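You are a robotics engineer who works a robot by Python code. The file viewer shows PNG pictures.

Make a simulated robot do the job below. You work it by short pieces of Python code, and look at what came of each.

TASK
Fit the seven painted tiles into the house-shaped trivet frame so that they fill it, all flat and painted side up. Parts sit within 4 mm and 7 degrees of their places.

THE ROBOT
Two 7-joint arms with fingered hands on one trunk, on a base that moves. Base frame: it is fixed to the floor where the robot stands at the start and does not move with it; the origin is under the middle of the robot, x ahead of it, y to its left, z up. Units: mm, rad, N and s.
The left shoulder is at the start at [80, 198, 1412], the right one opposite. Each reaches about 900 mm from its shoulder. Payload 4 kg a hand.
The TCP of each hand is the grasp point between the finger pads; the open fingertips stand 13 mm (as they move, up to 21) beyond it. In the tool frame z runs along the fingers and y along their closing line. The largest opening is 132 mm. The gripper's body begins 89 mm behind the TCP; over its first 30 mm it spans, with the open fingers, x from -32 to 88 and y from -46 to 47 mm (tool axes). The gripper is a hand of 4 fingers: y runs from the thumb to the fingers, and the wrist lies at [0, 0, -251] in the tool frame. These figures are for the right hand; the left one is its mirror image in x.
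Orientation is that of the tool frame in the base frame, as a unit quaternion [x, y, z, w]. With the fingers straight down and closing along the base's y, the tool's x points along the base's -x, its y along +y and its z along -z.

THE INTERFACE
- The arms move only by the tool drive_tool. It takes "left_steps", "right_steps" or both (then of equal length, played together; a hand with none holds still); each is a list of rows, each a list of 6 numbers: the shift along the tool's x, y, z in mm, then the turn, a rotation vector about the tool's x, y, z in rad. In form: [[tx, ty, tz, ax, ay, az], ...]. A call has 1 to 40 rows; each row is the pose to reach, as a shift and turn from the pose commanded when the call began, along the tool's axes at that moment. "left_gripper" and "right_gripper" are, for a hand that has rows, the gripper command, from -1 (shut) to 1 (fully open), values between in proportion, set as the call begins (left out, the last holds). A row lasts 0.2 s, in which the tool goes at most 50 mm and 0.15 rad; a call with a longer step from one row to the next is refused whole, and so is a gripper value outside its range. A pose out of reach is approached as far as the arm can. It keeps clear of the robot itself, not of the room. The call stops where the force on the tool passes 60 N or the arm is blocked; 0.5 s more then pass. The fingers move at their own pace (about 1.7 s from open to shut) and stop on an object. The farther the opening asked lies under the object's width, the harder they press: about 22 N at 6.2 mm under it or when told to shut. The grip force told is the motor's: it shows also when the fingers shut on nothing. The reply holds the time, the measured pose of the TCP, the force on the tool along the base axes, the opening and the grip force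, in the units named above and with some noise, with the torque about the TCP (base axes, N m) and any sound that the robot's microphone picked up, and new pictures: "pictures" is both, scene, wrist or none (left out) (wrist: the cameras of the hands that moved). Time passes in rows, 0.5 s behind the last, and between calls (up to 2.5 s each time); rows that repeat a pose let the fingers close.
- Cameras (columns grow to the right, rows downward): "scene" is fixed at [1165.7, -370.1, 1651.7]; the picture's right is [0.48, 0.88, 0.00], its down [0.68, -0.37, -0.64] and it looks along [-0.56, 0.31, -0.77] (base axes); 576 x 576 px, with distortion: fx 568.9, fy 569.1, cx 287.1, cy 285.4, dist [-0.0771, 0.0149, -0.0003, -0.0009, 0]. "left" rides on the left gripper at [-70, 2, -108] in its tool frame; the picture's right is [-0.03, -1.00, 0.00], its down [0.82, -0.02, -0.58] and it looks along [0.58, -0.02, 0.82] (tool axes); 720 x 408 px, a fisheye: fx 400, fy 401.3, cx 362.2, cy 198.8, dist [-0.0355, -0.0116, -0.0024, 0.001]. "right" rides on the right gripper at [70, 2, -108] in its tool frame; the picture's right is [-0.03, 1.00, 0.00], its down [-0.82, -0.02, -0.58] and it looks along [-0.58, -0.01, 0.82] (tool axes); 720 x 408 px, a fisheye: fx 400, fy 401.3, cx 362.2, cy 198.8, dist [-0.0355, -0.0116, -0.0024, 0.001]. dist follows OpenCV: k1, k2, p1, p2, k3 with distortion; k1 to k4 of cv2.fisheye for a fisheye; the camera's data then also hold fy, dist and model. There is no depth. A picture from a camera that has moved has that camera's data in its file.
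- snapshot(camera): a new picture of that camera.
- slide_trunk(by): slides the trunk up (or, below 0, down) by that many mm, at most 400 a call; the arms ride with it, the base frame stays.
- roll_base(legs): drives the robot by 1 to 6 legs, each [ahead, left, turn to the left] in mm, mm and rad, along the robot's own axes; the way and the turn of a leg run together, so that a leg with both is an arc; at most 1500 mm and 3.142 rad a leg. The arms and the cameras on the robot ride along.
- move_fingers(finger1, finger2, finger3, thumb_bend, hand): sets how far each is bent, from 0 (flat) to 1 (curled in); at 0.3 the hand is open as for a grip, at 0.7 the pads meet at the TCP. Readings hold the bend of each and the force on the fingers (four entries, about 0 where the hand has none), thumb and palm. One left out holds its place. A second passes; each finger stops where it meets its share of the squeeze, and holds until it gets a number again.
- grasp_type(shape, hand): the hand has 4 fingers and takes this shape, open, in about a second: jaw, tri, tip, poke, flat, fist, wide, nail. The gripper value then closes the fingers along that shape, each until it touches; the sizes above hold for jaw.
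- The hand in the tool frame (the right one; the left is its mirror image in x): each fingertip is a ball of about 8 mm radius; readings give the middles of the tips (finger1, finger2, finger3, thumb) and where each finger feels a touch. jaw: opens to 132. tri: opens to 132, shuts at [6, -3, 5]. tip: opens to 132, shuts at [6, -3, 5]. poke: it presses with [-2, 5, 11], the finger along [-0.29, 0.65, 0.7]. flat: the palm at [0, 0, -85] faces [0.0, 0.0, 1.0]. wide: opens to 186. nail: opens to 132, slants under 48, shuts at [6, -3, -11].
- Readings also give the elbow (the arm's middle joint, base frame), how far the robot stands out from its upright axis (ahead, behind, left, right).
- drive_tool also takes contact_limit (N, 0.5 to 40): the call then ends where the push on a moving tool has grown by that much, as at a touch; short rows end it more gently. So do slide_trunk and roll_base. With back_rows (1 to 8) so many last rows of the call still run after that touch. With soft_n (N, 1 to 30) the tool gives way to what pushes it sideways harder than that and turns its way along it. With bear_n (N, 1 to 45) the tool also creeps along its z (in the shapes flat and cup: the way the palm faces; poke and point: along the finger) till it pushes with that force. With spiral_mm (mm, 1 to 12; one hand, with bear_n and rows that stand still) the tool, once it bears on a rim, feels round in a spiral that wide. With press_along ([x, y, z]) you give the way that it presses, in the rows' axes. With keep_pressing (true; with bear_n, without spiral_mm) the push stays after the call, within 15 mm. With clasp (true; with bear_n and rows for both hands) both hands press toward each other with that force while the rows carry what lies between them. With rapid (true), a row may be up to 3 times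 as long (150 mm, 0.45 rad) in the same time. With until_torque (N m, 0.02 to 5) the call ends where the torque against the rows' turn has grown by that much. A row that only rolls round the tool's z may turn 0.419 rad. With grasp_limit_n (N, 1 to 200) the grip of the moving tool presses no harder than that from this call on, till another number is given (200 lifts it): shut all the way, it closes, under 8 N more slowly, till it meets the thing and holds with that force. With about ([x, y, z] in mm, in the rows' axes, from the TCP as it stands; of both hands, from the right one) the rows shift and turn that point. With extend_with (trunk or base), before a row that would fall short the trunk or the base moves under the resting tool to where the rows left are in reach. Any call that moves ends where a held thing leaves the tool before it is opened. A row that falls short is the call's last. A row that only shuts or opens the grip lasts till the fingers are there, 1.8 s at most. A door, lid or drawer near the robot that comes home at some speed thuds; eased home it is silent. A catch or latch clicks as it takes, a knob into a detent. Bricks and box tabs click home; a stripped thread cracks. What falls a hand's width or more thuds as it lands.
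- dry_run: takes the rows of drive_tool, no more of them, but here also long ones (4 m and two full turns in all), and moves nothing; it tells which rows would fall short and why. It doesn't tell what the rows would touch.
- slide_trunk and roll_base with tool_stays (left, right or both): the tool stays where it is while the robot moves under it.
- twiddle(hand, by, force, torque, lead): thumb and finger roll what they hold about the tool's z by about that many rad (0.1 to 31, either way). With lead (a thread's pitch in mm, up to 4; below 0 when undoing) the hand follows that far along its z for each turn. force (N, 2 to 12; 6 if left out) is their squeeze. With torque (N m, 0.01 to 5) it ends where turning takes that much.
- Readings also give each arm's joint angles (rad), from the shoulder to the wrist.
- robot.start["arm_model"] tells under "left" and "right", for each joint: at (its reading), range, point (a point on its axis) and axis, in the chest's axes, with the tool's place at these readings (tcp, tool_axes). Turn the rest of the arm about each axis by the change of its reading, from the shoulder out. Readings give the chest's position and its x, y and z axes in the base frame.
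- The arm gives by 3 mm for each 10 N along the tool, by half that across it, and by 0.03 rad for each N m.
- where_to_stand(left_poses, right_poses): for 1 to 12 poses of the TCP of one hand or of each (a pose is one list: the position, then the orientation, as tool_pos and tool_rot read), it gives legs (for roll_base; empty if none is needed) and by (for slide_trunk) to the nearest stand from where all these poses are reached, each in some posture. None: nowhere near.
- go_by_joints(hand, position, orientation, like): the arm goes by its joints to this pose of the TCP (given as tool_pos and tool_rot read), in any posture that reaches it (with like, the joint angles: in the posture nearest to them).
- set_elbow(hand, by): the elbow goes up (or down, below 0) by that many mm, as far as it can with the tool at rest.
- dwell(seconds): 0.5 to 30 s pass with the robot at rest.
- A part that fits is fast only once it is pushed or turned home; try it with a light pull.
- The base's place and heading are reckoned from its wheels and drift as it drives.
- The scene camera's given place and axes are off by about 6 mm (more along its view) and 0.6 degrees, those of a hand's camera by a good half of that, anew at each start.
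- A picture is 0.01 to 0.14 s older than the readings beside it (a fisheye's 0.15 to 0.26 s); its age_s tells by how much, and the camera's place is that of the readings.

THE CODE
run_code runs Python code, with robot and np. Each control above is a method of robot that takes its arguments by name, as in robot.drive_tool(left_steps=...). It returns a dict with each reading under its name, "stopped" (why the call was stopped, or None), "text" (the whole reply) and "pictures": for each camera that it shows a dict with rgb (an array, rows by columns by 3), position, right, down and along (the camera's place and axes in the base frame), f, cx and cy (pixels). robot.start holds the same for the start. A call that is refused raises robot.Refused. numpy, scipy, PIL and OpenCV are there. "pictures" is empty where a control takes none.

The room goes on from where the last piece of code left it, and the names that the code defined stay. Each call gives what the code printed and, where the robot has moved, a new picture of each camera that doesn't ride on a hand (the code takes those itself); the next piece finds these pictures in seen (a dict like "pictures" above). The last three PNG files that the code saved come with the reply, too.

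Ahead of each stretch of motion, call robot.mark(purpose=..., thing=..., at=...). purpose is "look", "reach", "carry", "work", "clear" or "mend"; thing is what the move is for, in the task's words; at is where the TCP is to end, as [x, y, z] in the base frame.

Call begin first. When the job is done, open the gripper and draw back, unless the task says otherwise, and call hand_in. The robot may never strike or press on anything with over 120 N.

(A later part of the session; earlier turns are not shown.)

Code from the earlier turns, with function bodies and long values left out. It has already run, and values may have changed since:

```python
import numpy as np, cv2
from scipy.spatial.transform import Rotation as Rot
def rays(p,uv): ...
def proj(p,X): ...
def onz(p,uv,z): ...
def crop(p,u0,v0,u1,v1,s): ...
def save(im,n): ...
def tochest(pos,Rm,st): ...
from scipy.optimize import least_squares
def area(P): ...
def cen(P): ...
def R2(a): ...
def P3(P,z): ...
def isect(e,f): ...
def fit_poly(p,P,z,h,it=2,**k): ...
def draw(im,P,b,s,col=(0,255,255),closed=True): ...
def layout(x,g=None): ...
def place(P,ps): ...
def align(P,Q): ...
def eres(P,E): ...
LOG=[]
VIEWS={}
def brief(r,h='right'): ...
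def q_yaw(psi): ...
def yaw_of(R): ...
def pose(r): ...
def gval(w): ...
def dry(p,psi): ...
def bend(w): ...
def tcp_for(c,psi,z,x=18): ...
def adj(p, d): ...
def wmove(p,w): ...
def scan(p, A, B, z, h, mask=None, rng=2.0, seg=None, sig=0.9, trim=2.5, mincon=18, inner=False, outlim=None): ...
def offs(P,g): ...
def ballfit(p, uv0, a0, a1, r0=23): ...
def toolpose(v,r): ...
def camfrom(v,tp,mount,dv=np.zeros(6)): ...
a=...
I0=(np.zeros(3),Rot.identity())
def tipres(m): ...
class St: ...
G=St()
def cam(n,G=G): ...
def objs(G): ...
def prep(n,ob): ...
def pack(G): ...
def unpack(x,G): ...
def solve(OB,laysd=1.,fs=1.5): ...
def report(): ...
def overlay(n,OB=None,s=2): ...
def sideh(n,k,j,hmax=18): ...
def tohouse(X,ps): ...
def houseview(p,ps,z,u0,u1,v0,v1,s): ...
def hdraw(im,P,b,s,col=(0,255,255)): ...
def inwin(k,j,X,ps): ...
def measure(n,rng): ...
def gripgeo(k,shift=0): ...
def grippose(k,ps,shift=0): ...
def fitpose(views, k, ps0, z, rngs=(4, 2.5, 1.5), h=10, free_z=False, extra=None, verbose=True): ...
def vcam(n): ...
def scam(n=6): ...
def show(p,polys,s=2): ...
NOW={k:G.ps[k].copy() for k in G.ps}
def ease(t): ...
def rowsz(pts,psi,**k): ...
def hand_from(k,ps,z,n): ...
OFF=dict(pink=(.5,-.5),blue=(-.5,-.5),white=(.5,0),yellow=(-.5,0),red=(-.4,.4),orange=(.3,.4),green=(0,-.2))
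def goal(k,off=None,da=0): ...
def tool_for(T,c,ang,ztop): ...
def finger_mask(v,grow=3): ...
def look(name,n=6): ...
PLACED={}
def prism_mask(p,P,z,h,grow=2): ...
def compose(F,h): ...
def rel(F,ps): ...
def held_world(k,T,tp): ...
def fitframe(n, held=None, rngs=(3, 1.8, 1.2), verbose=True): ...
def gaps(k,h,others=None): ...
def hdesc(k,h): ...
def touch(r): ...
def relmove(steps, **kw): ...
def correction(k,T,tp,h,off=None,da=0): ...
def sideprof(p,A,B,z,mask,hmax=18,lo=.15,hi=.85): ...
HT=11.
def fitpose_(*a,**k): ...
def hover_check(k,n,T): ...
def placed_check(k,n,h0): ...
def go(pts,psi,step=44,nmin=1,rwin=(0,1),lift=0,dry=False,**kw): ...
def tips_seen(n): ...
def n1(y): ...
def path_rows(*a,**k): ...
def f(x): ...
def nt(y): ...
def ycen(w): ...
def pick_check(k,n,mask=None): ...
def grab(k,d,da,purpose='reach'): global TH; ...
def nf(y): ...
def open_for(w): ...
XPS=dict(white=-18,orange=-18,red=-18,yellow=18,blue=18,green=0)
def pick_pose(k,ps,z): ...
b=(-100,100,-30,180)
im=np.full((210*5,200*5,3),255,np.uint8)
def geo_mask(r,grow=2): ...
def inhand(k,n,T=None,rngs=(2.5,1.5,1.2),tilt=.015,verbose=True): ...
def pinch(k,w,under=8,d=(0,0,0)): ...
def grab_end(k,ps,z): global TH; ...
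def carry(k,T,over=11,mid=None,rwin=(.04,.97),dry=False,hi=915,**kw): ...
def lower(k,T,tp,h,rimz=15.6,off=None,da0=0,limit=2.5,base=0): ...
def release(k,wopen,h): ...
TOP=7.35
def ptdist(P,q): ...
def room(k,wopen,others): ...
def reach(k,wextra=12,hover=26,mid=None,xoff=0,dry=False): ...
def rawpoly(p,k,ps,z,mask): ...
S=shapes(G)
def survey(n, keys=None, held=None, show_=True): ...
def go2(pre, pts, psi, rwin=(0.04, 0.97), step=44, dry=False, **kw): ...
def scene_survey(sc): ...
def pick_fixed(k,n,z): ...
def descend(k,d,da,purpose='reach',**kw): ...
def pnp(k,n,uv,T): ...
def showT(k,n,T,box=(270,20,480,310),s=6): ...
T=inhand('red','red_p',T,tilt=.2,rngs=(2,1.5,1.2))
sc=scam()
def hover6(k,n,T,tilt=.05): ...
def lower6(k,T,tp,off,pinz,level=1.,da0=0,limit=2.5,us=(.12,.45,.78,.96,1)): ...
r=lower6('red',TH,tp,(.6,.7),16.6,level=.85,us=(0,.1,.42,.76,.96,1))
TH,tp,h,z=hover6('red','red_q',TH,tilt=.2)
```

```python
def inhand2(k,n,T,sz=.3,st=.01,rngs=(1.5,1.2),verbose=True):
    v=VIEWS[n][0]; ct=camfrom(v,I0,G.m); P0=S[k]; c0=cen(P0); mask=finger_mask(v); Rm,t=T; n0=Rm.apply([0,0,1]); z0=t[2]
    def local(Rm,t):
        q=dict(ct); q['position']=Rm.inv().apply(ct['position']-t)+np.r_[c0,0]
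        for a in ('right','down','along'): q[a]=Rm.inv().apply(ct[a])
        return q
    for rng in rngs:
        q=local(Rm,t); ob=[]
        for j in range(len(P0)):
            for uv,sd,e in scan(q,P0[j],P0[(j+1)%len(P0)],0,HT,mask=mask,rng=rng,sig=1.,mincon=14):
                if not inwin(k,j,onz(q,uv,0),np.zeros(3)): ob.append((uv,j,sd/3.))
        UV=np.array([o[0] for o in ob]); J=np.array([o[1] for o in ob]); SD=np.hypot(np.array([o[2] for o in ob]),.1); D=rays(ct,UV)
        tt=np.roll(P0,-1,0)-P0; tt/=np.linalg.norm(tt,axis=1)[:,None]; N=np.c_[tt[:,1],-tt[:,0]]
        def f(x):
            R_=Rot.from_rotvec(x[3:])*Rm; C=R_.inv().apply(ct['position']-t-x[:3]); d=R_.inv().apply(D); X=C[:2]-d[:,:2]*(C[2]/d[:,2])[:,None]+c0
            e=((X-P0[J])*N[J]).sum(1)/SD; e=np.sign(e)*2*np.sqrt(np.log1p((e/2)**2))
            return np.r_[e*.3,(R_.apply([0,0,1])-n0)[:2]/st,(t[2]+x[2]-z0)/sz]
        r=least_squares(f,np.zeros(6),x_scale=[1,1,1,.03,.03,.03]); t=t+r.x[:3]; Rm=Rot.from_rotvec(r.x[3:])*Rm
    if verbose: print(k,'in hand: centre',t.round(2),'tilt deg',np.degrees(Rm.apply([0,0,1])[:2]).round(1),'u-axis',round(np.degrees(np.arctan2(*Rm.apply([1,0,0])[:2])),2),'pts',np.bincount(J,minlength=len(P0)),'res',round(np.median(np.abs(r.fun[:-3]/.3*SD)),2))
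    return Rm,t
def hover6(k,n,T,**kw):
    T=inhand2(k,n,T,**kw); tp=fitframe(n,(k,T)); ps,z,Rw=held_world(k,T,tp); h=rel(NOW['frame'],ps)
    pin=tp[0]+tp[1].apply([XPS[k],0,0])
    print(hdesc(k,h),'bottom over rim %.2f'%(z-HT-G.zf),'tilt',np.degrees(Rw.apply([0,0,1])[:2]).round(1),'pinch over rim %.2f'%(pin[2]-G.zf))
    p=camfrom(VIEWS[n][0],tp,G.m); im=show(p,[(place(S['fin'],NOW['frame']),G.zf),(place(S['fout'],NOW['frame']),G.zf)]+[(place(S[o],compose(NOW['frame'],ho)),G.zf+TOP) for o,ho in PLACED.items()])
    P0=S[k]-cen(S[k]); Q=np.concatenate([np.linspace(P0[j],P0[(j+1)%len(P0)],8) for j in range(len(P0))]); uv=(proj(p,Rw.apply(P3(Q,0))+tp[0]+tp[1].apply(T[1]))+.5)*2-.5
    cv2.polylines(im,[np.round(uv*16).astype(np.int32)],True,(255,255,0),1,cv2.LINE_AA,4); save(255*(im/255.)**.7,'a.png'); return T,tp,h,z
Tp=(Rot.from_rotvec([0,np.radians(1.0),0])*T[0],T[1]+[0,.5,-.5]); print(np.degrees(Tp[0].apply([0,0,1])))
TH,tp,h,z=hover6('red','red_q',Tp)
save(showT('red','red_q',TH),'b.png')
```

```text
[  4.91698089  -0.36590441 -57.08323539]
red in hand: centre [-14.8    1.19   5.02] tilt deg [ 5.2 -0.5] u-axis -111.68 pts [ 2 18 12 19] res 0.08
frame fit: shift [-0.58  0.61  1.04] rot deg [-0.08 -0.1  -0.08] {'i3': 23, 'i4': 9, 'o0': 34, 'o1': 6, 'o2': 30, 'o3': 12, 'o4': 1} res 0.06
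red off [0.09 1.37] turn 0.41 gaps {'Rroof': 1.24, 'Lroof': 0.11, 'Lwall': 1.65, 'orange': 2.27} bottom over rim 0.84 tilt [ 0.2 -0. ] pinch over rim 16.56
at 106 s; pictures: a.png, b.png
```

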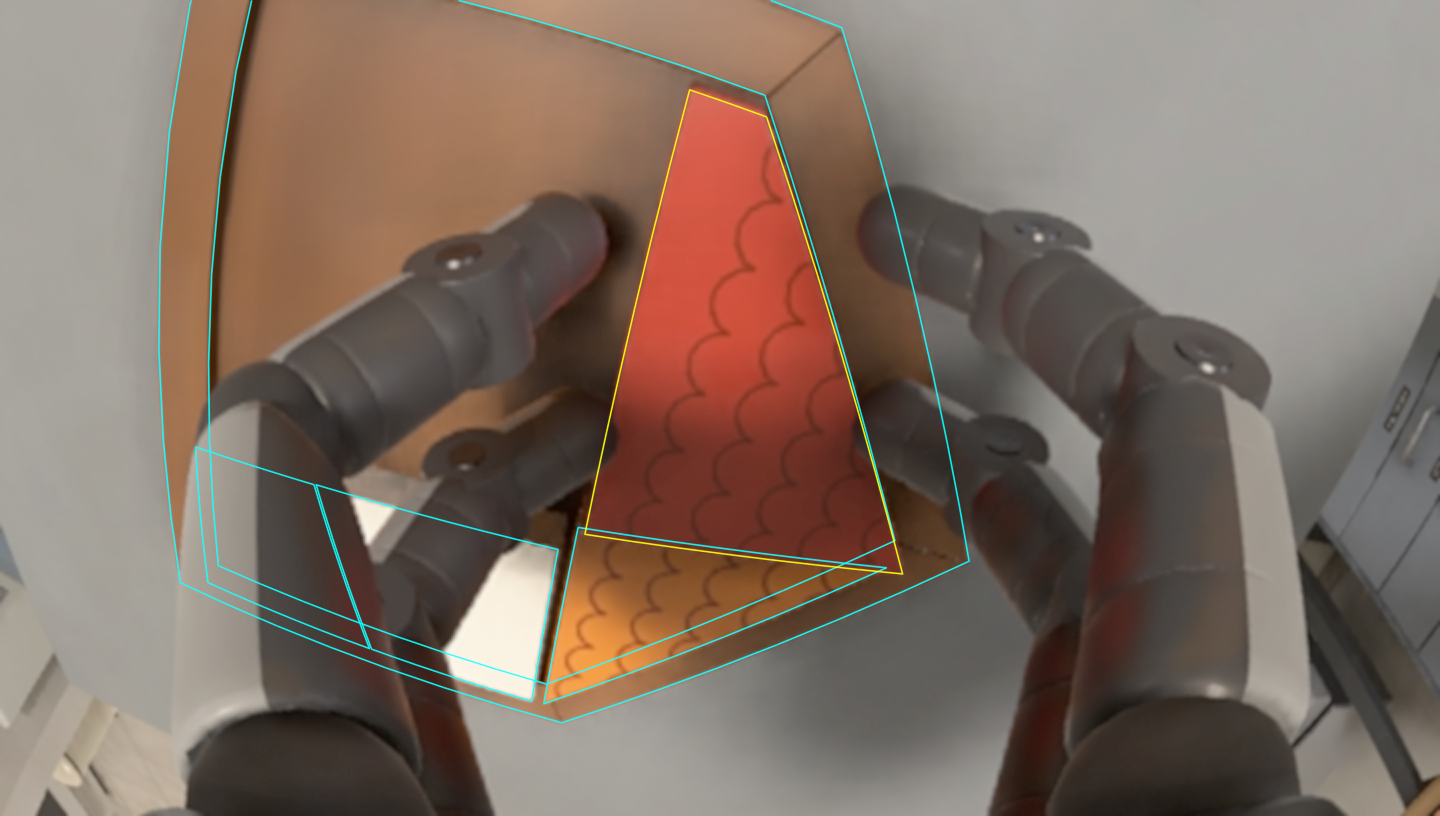

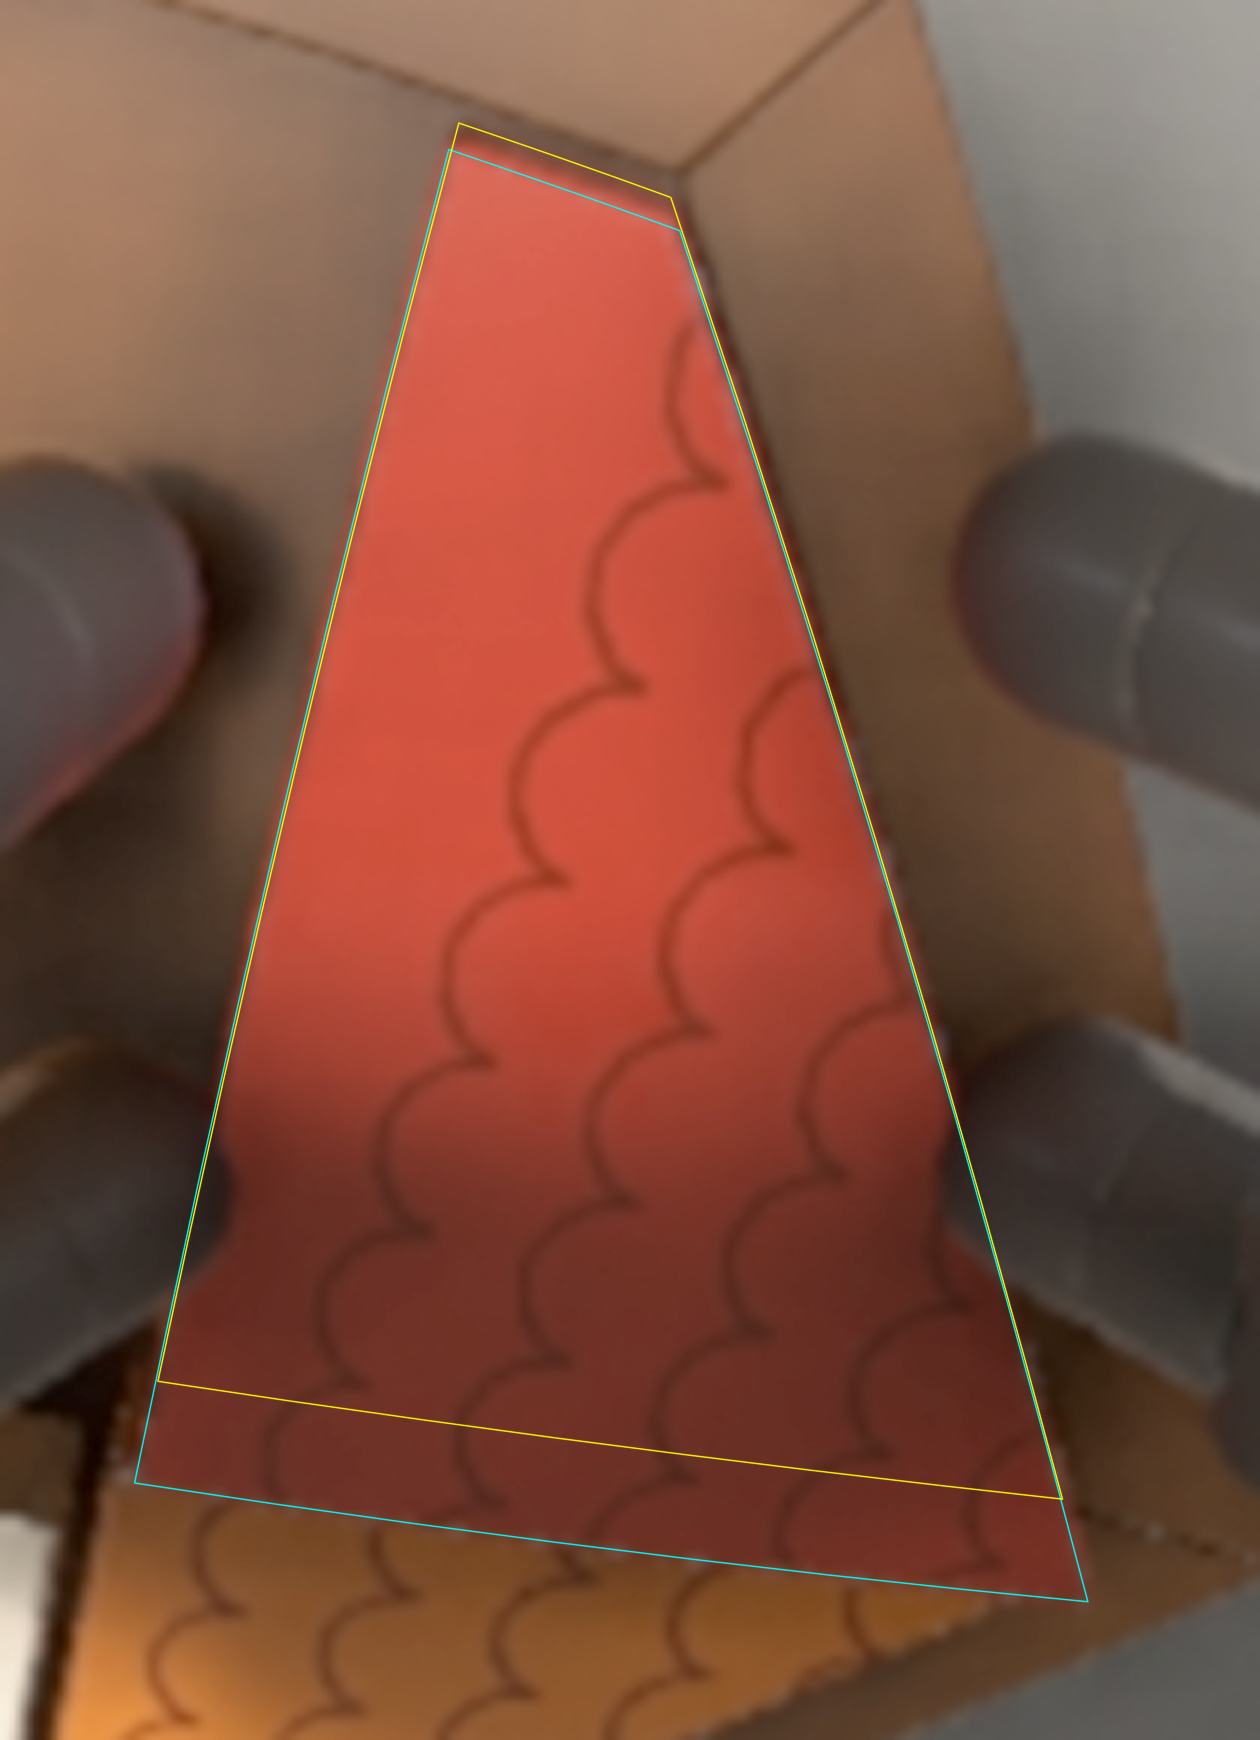

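```python
r=lower6('red',TH,tp,(.55,.65),15.6,level=0,us=(0,.6,1,1))
v=look('red_r'); TH,tp,h,z=hover6('red','red_r',TH)
```

```text
shift [ 0.7   0.28 -0.96] turn deg [-0.04  0.    0.4 ]
t 107.2 stop None pos [701.7, 144.7, 873.0] rot [0.769, -0.638, 0.034, 0.026] F [-0.1, -1.0, -0.2] w 39.5 gf 0.0
   tips [[17.5, 27.6, 4.7], [-16.9, 28.0, 5.3], [-17.8, -27.6, 4.6], [18.3, -27.0, 5.1]] bend [0.58, 0.58, 0.58, 0.58] ff [0.0, 15.1, 13.8, 0.0, 0.1, 0.1] q [-0.017, -0.005, 0.768, 1.0, 2.255, 2.243, -0.461]
['right_touch: [-, [-20.6, 23.9, 5.5], [-20.3, -22.7, 4.6], -]']
red in hand: centre [-14.68   1.22   4.96] tilt deg [ 5.4 -0.6] u-axis -111.8 pts [ 2 18 15 18] res 0.08
frame fit: shift [ 0.16 -0.28  1.28] rot deg [-0.15 -0.1  -0.09] {'i3': 23, 'i4': 8, 'o0': 34, 'o1': 6, 'o2': 30, 'o3': 12} res 0.05
red off [0.81 0.47] turn 0.28 gaps {'Rroof': 1.48, 'Lroof': 1.37, 'Lwall': 2.34, 'orange': 1.79} bottom over rim -0.17 tilt [ 0.4 -0.3] pinch over rim 15.48
at 107 s; pictures: scene, a.png
```

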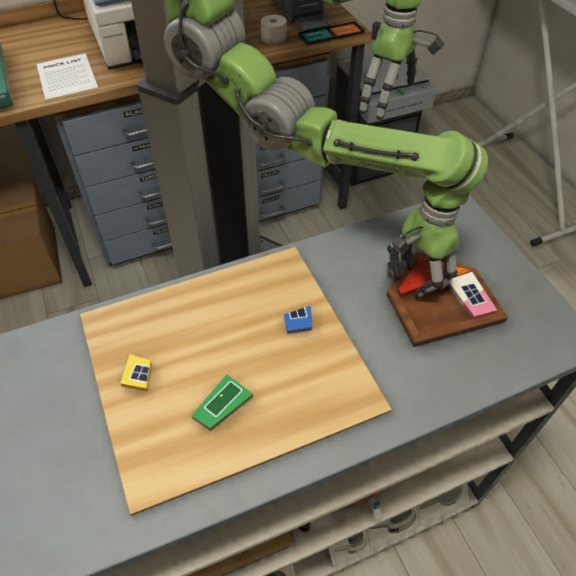

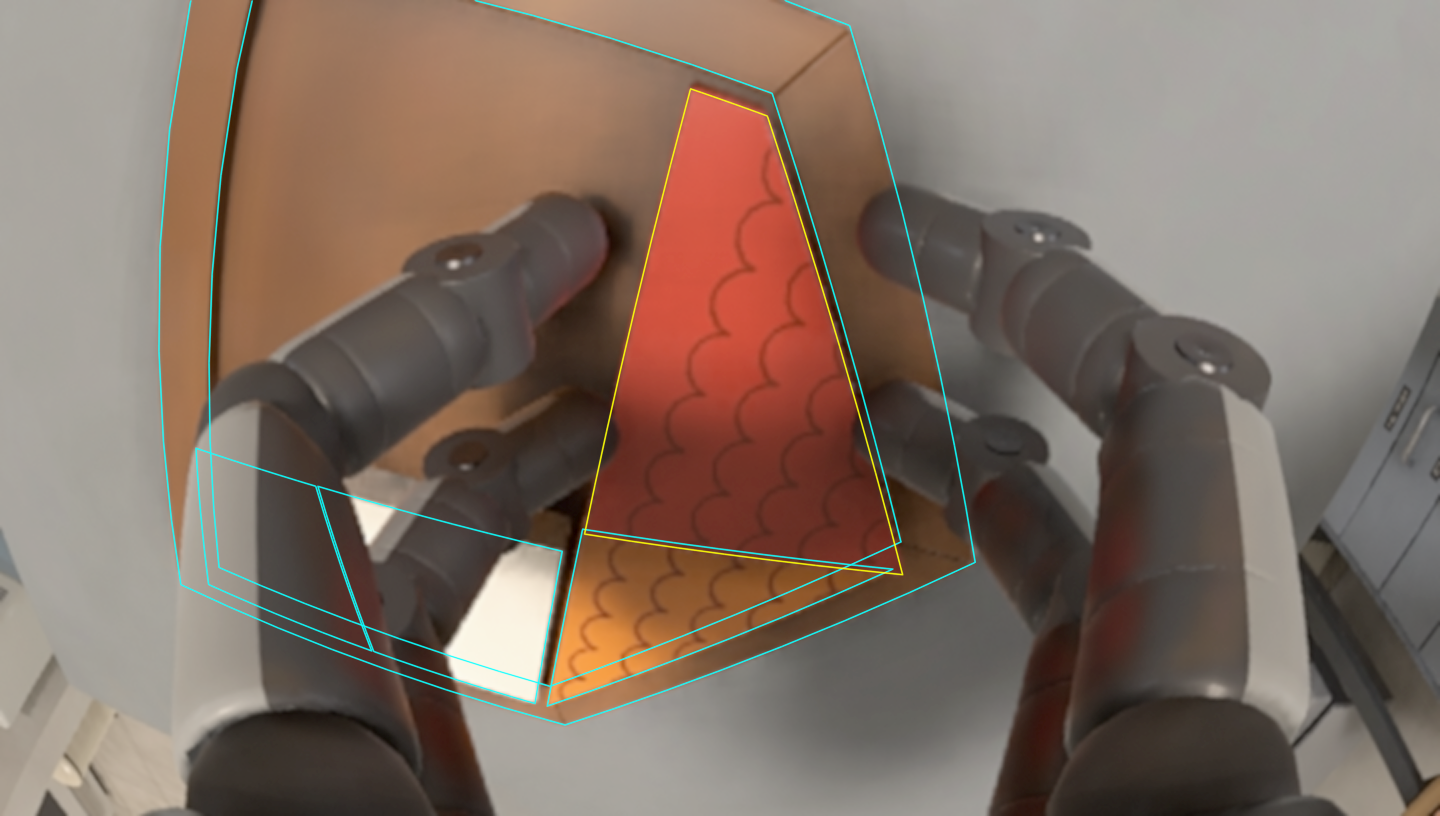

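```python
import inspect
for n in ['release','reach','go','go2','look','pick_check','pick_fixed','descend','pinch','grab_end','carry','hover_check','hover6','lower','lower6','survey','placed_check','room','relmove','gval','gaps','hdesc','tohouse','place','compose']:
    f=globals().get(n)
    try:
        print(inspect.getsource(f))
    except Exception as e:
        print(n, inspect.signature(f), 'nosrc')
print(brief(LOG[-1]) if 'brief' in globals() else '')
print(h,tp,TH)
```

```text
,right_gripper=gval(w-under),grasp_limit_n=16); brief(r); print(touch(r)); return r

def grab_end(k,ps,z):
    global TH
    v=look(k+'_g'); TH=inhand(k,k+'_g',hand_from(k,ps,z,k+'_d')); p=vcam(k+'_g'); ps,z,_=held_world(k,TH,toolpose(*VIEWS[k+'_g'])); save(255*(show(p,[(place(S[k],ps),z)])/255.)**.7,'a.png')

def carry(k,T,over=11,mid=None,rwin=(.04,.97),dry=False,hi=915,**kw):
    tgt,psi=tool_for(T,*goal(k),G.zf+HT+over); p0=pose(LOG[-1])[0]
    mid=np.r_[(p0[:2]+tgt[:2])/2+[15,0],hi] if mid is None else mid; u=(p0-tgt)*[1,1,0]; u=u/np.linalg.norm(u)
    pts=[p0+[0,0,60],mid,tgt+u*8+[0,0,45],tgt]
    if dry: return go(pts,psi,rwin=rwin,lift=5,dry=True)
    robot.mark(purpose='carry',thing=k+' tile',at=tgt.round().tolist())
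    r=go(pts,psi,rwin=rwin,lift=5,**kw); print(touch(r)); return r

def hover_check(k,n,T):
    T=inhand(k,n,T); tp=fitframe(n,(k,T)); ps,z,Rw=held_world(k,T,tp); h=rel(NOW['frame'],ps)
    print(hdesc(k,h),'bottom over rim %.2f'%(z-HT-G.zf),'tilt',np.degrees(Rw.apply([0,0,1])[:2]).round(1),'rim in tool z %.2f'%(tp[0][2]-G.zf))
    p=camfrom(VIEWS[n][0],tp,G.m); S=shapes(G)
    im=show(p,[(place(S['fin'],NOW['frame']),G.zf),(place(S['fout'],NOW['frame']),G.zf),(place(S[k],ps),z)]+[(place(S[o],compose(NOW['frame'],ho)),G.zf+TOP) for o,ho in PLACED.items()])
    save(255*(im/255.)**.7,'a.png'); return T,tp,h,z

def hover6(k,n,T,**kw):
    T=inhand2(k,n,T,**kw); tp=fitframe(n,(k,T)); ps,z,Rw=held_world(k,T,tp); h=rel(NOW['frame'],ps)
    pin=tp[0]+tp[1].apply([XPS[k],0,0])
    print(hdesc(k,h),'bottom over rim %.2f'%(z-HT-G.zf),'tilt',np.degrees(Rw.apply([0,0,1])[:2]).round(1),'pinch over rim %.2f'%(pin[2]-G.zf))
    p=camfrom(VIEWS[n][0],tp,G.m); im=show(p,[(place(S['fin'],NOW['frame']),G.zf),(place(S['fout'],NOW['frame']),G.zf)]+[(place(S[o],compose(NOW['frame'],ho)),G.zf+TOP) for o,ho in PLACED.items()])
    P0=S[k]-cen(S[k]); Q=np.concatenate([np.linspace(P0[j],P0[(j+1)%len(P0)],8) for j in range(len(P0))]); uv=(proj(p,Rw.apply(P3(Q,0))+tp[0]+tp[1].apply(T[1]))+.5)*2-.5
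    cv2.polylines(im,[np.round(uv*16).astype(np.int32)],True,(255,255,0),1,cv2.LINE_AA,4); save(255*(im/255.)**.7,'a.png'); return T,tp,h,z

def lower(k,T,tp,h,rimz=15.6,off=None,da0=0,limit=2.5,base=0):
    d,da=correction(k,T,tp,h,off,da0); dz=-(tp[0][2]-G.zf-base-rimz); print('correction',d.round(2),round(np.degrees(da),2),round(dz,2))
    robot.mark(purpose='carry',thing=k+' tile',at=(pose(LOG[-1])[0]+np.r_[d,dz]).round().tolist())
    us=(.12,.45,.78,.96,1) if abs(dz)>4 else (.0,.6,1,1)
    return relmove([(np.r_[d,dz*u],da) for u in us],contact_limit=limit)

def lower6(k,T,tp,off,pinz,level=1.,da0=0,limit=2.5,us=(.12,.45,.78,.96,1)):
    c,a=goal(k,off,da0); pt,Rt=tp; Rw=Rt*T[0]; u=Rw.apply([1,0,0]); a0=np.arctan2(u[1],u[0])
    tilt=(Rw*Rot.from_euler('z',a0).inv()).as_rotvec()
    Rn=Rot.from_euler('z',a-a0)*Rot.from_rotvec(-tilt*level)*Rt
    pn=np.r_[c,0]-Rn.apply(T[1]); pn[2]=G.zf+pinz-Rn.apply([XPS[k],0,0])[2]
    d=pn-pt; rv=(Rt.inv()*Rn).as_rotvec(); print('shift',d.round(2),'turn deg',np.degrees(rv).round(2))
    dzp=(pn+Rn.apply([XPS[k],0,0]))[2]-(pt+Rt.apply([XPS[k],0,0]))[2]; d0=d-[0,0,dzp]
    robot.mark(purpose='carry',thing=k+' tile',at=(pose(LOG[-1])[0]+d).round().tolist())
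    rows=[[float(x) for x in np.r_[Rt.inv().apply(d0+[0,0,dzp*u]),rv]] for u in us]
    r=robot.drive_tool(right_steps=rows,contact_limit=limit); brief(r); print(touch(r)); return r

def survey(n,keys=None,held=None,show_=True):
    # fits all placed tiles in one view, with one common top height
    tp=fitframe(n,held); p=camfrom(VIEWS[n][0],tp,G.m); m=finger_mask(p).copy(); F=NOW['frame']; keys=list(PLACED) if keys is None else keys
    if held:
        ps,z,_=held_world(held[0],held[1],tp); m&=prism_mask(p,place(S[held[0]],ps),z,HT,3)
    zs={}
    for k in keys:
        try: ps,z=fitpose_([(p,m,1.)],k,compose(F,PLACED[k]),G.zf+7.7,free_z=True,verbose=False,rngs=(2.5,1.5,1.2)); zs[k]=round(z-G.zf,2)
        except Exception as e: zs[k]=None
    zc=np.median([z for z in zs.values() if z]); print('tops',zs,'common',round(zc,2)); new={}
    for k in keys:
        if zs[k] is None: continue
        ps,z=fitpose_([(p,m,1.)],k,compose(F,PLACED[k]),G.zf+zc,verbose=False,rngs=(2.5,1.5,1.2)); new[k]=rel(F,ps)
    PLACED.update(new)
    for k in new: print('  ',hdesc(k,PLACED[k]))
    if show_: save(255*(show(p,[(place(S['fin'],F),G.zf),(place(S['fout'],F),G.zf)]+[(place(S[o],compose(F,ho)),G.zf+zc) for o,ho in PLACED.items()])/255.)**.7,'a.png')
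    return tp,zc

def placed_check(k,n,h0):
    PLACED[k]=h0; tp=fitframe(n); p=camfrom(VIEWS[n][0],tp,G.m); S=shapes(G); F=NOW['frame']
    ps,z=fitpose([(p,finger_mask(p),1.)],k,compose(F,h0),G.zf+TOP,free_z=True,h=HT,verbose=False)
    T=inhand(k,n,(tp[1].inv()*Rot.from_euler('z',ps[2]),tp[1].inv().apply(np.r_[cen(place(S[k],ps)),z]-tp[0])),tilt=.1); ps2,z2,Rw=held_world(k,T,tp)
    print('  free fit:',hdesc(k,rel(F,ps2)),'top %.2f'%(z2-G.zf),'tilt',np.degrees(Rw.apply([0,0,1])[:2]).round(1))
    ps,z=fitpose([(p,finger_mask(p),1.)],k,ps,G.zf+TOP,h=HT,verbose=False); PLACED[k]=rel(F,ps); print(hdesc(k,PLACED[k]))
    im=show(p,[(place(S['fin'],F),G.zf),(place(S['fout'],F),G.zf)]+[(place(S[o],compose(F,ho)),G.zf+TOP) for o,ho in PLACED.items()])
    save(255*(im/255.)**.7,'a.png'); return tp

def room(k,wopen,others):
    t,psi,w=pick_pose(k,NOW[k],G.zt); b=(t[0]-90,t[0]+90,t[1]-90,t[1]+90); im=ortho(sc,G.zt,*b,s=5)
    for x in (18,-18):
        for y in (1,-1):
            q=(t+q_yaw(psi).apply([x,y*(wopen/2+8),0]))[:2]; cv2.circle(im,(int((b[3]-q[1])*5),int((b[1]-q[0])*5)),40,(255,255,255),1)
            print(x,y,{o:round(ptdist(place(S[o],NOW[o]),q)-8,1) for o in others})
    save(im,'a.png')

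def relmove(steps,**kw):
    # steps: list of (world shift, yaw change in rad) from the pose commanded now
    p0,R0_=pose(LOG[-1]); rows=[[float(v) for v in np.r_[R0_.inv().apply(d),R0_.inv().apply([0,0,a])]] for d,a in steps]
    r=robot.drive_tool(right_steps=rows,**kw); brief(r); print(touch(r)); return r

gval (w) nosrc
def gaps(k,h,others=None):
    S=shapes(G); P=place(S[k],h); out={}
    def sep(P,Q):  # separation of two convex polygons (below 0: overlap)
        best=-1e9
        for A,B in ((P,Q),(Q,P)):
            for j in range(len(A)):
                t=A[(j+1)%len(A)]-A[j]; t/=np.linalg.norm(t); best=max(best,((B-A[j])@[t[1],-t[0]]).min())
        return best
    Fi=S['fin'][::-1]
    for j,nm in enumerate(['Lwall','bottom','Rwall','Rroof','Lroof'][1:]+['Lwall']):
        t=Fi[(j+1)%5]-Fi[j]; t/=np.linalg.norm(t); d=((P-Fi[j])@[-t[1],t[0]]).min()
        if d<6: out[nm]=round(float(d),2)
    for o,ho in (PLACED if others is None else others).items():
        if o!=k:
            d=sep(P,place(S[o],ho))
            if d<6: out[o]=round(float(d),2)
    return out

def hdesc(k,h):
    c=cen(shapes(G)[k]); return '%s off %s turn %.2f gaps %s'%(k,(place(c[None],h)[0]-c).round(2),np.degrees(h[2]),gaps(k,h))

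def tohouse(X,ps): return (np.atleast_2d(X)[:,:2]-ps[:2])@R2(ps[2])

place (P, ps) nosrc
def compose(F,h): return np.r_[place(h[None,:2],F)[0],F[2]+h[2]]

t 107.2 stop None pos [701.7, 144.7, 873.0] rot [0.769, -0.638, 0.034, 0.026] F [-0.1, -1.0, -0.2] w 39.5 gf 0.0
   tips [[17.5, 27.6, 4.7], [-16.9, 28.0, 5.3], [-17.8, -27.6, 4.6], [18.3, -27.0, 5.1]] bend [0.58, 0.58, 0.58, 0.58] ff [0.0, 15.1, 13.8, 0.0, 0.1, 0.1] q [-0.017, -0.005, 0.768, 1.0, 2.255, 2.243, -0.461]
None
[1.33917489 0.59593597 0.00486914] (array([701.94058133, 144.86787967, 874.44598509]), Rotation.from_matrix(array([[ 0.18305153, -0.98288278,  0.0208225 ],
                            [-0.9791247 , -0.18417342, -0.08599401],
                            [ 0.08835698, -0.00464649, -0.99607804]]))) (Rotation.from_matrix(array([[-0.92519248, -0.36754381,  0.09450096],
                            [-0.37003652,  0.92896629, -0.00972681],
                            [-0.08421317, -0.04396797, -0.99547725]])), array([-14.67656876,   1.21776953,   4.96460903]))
at 107 s; pictures: none, as the robot has not moved
```

```python
F=NOW['frame']
for wo in (52,60,66):
    for x in (18,-18):
        for y in (1,-1):
            q=tp[0]+tp[1].apply([x,y*(wo/2+8),5]); hq=tohouse(q,F)[0]
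            print(wo,x,y,hq.round(1),'z over rim %.1f'%(q[2]-8-G.zf),{o:round(ptdist(place(S[o],ho),hq)-8,1) for o,ho in PLACED.items()})
print({k:S[k].round(1).tolist() for k in S})
```

```text
52 18 1 [-66.8 127. ] z over rim 5.5 {'pink': np.float64(125.1), 'white': np.float64(88.8), 'orange': np.float64(64.6)}
52 18 -1 [-41.3  64. ] z over rim 5.8 {'pink': np.float64(66.9), 'white': np.float64(56.5), 'orange': np.float64(53.0)}
52 -18 1 [-33.6 140.5] z over rim 2.3 {'pink': np.float64(115.9), 'white': np.float64(68.5), 'orange': np.float64(29.4)}
52 -18 -1 [-8.1 77.4] z over rim 2.7 {'pink': np.float64(49.0), 'white': np.float64(22.2), 'orange': np.float64(17.3)}
60 18 1 [-68.3 130.7] z over rim 5.5 {'pink': np.float64(128.8), 'white': np.float64(91.7), 'orange': np.float64(65.3)}
60 18 -1 [-39.8  60.3] z over rim 5.9 {'pink': np.float64(64.1), 'white': np.float64(55.4), 'orange': np.float64(53.4)}
60 -18 1 [-35.1 144.2] z over rim 2.3 {'pink': np.float64(119.9), 'white': np.float64(72.2), 'orange': np.float64(30.2)}
60 -18 -1 [-6.6 73.7] z over rim 2.7 {'pink': np.float64(45.2), 'white': np.float64(21.1), 'orange': np.float64(18.1)}
66 18 1 [-69.4 133.5] z over rim 5.5 {'pink': np.float64(131.6), 'white': np.float64(93.9), 'orange': np.float64(65.9)}
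66 18 -1 [-38.7  57.5] z over rim 5.9 {'pink': np.float64(62.0), 'white': np.float64(54.5), 'orange': np.float64(53.8)}
66 -18 1 [-36.2 146.9] z over rim 2.3 {'pink': np.float64(122.9), 'white': np.float64(75.0), 'orange': np.float64(30.8)}
66 -18 -1 [-5.5 70.9] z over rim 2.7 {'pink': np.float64(42.3), 'white': np.float64(20.2), 'orange': np.float64(19.1)}
{'red': [[-74.1, 94.1], [-74.1, 82.0], [11.2, 89.5], [-0.7, 152.8]], 'green': [[27.1, 0.7], [19.3, 88.9], [-17.6, 85.7], [-29.4, 0.7]], 'white': [[74.1, 50.8], [74.1, 93.8], [20.6, 89.1], [25.4, 34.4]], 'yellow': [[-24.2, 47.7], [-19.0, 85.6], [-74.1, 80.7], [-74.1, 36.8]], 'orange': [[73.0, 95.0], [0.6, 152.9], [12.5, 89.7]], 'blue': [[-74.1, 35.5], [-74.1, 0.7], [-30.7, 0.7], [-24.4, 46.3]], 'pink': [[74.1, 49.4], [25.5, 33.0], [28.4, 0.7], [74.1, 0.7]], 'fin': [[-75.6, 94.8], [0.0, 155.3], [75.6, 94.8], [75.6, -0.8], [-75.6, -0.8]], 'fout': [[-90.9, -16.1], [90.9, -16.1], [90.9, 102.2], [0.0, 174.9], [-90.9, 102.2]]}
at 107 s; pictures: none, as the robot has not moved
```

```python
tp=release('red',66,h)
tp,zc=survey('red_s')
```

```text
t 109.1 stop None pos [702.1, 144.3, 872.9] rot [0.766, -0.641, 0.034, 0.027] F [-0.2, 0.0, 0.7] w 64.9 gf 0.0
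   tips [[18.0, 39.6, 5.2], [-17.6, 39.5, 5.3], [-18.0, -39.4, 5.2], [18.1, -41.7, 4.6]] bend [0.5, 0.5, 0.51, 0.5] ff [0.0, 0.0, 0.1, 0.0, 0.0, 0.0] q [-0.017, -0.003, 0.766, 1.0, 2.253, 2.244, -0.454]
[]
frame fit: shift [-0.48  0.14  0.25] rot deg [-0.1  -0.12  0.01] {'i3': 19, 'i4': 9, 'o0': 24, 'o1': 7, 'o2': 30, 'o3': 25, 'o4': 1} res 0.05
red in hand: centre [-16.26   1.38   6.73] tilt deg [6.  0.3] u-axis -112.29 pts [ 2 24 17 29] res 0.09
  free fit: red off [1.7  0.55] turn -0.61 gaps {'Rroof': 0.73, 'Lroof': 1.58, 'Lwall': 2.88, 'orange': 0.61} top 8.90 tilt [-0.4 -1. ]
red off [1.68 0.52] turn -0.76 gaps {'Rroof': 0.75, 'Lroof': 1.48, 'Lwall': 2.79, 'orange': 0.53}
frame fit: shift [-0.48  0.14  0.25] rot deg [-0.1  -0.12  0.01] {'i3': 19, 'i4': 9, 'o0': 24, 'o1': 7, 'o2': 30, 'o3': 25, 'o4': 1} res 0.05
tops {'pink': None, 'white': np.float64(7.97), 'orange': np.float64(6.42), 'red': np.float64(9.37)} common 7.97
   white off [ 0.13 -1.81] turn 0.31 gaps {'Rwall': 1.23, 'Rroof': 3.04, 'pink': 0.65, 'orange': 1.9}
   orange off [ 1.87 -0.75] turn -0.21 gaps {'Rwall': 0.73, 'Rroof': 0.69, 'Lroof': 4.01, 'white': 1.9, 'red': 0.79}
   red off [1.83 0.56] turn -0.72 gaps {'Rroof': 0.62, 'Lroof': 1.58, 'Lwall': 2.96, 'orange': 0.79}
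at 109 s; pictures: scene, a.png
```

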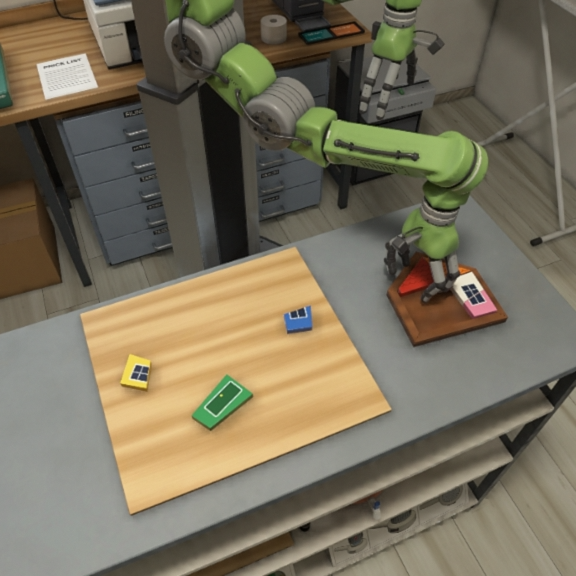

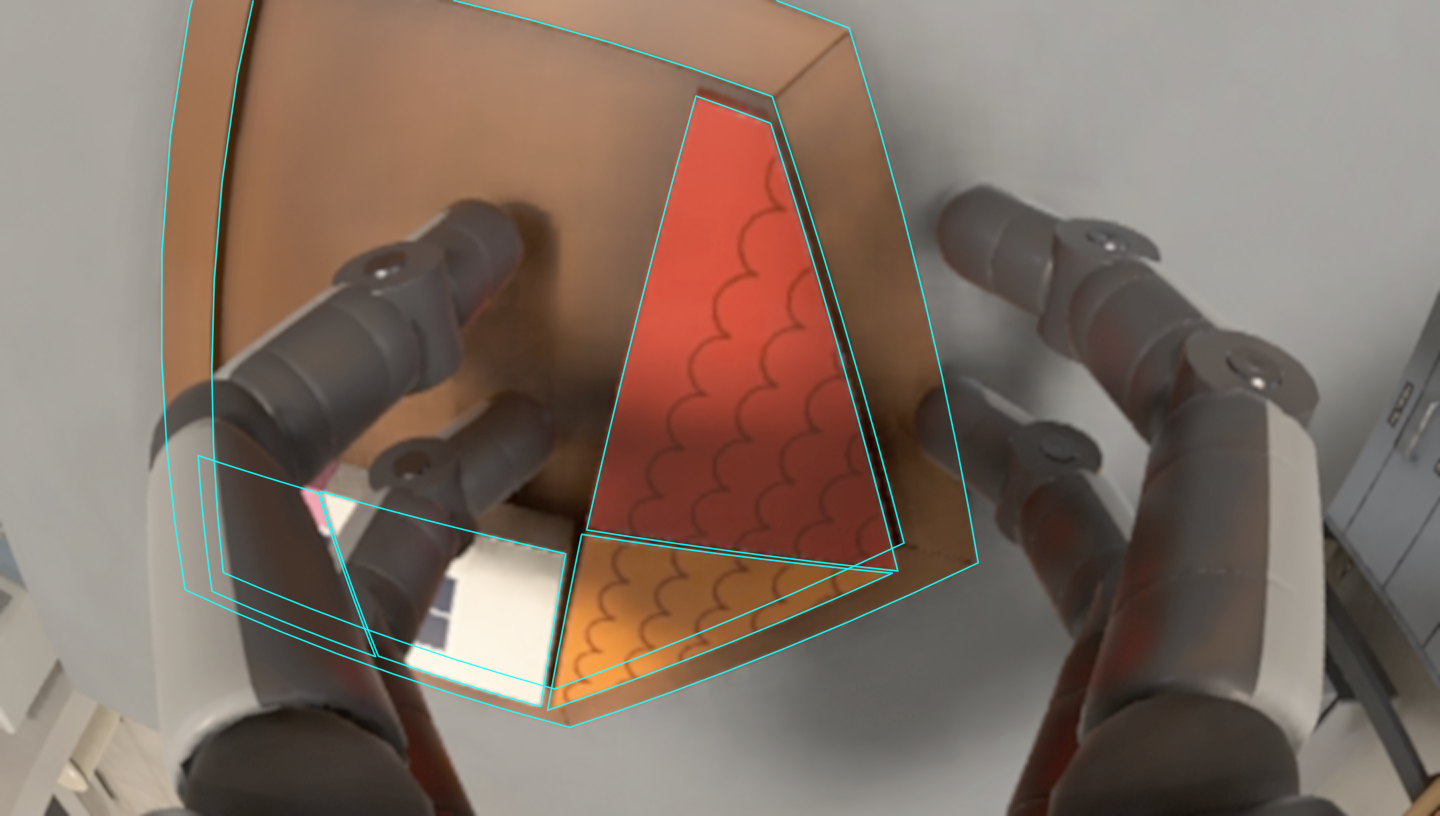

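```python
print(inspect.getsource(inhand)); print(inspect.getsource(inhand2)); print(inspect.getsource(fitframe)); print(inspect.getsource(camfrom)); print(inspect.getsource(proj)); print([k for k in VIEWS if k.startswith('red')])
for n in ['red_r','red_s']:
    v=VIEWS[n][0]; print(n,v.keys())
a=VIEWS['red_r'][0]['rgb']; b=VIEWS['red_s'][0]['rgb']
im=np.concatenate([a[20:320,260:500],b[20:320,260:500]],1).astype(np.float32)
im=cv2.resize(im,None,fx=3,fy=3,interpolation=cv2.INTER_CUBIC)
save(255*(np.clip(im,0,255)/255.)**.6,'a.png')
```

```text
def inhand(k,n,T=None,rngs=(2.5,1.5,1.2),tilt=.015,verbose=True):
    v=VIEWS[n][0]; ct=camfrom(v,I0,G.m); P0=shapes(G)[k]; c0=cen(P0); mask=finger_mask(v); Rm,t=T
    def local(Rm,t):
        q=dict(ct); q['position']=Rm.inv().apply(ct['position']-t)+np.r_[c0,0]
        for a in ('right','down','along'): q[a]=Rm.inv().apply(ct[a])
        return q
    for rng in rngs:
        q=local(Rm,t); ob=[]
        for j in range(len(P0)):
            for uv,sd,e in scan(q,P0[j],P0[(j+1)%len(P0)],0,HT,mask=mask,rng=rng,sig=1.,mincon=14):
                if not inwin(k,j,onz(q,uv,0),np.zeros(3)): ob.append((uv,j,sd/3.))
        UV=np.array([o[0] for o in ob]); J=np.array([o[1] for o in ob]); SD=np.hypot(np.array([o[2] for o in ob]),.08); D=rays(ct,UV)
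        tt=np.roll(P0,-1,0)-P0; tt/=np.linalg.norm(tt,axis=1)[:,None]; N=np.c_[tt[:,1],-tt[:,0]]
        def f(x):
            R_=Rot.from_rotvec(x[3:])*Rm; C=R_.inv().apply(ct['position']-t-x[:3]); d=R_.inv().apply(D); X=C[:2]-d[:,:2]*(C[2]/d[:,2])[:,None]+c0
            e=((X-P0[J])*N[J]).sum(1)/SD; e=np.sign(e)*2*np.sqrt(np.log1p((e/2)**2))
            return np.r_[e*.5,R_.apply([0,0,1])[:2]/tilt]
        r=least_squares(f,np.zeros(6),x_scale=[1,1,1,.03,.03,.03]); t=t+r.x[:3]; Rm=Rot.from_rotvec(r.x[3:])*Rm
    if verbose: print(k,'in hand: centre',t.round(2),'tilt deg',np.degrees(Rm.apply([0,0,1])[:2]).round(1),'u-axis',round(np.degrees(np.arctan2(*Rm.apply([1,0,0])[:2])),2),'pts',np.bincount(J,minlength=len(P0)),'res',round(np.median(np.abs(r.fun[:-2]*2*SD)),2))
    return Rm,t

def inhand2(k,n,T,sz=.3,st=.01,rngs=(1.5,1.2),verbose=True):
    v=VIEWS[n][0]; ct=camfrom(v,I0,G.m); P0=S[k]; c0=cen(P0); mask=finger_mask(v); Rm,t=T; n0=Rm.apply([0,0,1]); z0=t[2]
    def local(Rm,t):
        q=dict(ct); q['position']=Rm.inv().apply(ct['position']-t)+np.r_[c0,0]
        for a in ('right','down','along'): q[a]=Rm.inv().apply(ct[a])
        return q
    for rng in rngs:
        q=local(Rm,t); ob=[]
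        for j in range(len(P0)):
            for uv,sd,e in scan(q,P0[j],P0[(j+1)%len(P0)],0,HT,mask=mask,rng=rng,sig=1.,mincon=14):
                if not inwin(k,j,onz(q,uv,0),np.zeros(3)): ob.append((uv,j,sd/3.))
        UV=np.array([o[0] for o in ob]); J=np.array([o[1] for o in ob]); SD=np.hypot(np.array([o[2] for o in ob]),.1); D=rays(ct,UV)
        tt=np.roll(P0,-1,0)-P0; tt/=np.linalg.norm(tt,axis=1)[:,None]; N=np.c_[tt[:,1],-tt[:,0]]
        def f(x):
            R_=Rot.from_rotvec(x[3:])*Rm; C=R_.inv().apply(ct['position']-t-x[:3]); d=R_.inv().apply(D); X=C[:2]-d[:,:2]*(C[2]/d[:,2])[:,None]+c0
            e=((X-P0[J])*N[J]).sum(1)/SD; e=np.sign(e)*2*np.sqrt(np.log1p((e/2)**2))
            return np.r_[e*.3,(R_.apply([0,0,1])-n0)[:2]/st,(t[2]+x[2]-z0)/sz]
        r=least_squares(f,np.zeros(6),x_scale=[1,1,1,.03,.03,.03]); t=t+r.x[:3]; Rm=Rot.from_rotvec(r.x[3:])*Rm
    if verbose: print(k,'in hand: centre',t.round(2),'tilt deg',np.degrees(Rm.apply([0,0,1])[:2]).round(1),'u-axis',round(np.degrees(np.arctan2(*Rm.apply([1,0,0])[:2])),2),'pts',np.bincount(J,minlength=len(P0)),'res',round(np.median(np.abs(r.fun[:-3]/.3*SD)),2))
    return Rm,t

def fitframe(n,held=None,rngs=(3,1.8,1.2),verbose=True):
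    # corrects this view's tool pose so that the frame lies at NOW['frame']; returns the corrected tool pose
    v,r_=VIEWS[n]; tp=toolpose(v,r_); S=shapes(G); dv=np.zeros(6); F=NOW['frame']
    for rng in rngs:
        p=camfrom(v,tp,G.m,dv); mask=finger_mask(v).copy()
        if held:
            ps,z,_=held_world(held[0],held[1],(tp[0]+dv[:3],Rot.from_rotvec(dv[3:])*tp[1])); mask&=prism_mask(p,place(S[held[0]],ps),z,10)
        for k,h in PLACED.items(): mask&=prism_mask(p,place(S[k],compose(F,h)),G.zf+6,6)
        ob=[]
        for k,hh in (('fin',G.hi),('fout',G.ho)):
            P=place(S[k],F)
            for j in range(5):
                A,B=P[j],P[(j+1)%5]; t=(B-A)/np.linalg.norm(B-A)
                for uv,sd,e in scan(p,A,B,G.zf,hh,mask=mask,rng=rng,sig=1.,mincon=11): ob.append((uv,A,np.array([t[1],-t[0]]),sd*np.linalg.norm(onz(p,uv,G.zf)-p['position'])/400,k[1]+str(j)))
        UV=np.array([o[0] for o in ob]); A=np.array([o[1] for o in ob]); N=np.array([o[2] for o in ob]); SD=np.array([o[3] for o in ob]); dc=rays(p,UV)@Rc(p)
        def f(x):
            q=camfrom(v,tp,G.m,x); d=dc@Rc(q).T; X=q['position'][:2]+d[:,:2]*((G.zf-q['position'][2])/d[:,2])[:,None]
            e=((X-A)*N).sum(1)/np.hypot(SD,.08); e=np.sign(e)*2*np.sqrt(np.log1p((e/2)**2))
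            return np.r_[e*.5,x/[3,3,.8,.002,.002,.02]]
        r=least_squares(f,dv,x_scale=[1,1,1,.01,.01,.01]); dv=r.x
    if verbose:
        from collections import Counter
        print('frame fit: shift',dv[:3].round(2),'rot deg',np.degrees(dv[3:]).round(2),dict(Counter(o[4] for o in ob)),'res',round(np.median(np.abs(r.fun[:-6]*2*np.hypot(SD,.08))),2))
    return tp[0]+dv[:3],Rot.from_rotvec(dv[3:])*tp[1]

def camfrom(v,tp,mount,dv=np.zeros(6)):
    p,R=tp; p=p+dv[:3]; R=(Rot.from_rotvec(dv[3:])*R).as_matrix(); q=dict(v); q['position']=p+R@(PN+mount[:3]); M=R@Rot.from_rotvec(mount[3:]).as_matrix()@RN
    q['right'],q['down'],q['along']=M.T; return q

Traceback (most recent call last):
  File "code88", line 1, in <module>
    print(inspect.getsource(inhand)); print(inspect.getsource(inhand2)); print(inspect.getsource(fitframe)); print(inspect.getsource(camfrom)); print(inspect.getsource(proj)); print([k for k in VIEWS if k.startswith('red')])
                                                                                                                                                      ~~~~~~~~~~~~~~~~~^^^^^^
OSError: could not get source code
at 109 s; pictures: none, as the robot has not moved
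```

```python
print([k for k in VIEWS if k.startswith('red')])
for n in ['red_r','red_s']:
    v=VIEWS[n][0]; print(n,v.keys())
    T_=inhand('red',n,TH,tilt=.2); tp_=fitframe(n,('red',T_)); ps_,z_,Rw_=held_world('red',T_,tp_); print('top',z_-G.zf,'tilt',np.degrees(Rw_.apply([0,0,1])[:2]).round(2),'tcp',tp_[0])
    P0=S['red']-cen(S['red']); print('corners over rim',(Rw_.apply(P3(P0,0))[:,2]+z_-G.zf).round(2))
a=VIEWS['red_r'][0]['rgb']; b=VIEWS['red_s'][0]['rgb']
im=np.concatenate([a[20:320,260:500],b[20:320,260:500]],1).astype(np.float32)
im=cv2.resize(im,None,fx=3,fy=3,interpolation=cv2.INTER_CUBIC)
save(255*(np.clip(im,0,255)/255.)**.6,'a.png')
```

```text
['red_h', 'red_d', 'red_g', 'red_sl', 'red_h2', 'red_h3', 'red_h4', 'red_p', 'red_q', 'red_r', 'red_s']
red_r dict_keys(['position', 'right', 'down', 'along', 'f', 'cx', 'cy', 'fy', 'dist', 'model', 'age_s', 'rgb', 'sd', 'possd', 'mask'])
red in hand: centre [-14.8    1.28   6.01] tilt deg [ 7.4 -0.6] u-axis -111.7 pts [ 2 18 16 20] res 0.07
frame fit: shift [ 0.16 -0.29  1.29] rot deg [-0.15 -0.1  -0.09] {'i3': 23, 'i4': 8, 'o0': 34, 'o1': 6, 'o2': 30, 'o3': 12} res 0.05
top 9.778547613002047 tilt [ 0.75 -2.28] tcp [701.9408749  144.86662135 874.44707787]
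corners over rim [ 7.7   7.45 10.73 11.58]
red_s dict_keys(['position', 'right', 'down', 'along', 'f', 'cx', 'cy', 'fy', 'dist', 'model', 'age_s', 'rgb', 'sd', 'possd', 'mask'])
red in hand: centre [-16.3    1.38   6.9 ] tilt deg [6.2 0.4] u-axis -112.29 pts [ 2 24 17 29] res 0.09
frame fit: shift [-0.48  0.14  0.26] rot deg [-0.11 -0.12  0.01] {'i3': 19, 'i4': 9, 'o0': 24, 'o1': 7, 'o2': 30, 'o3': 25, 'o4': 1} res 0.05
top 8.73024612709844 tilt [-0.42 -1.21] tcp [702.3367558  144.35531016 874.42805466]
corners over rim [7.68 7.72 9.59 9.15]
at 109 s; pictures: a.png
```

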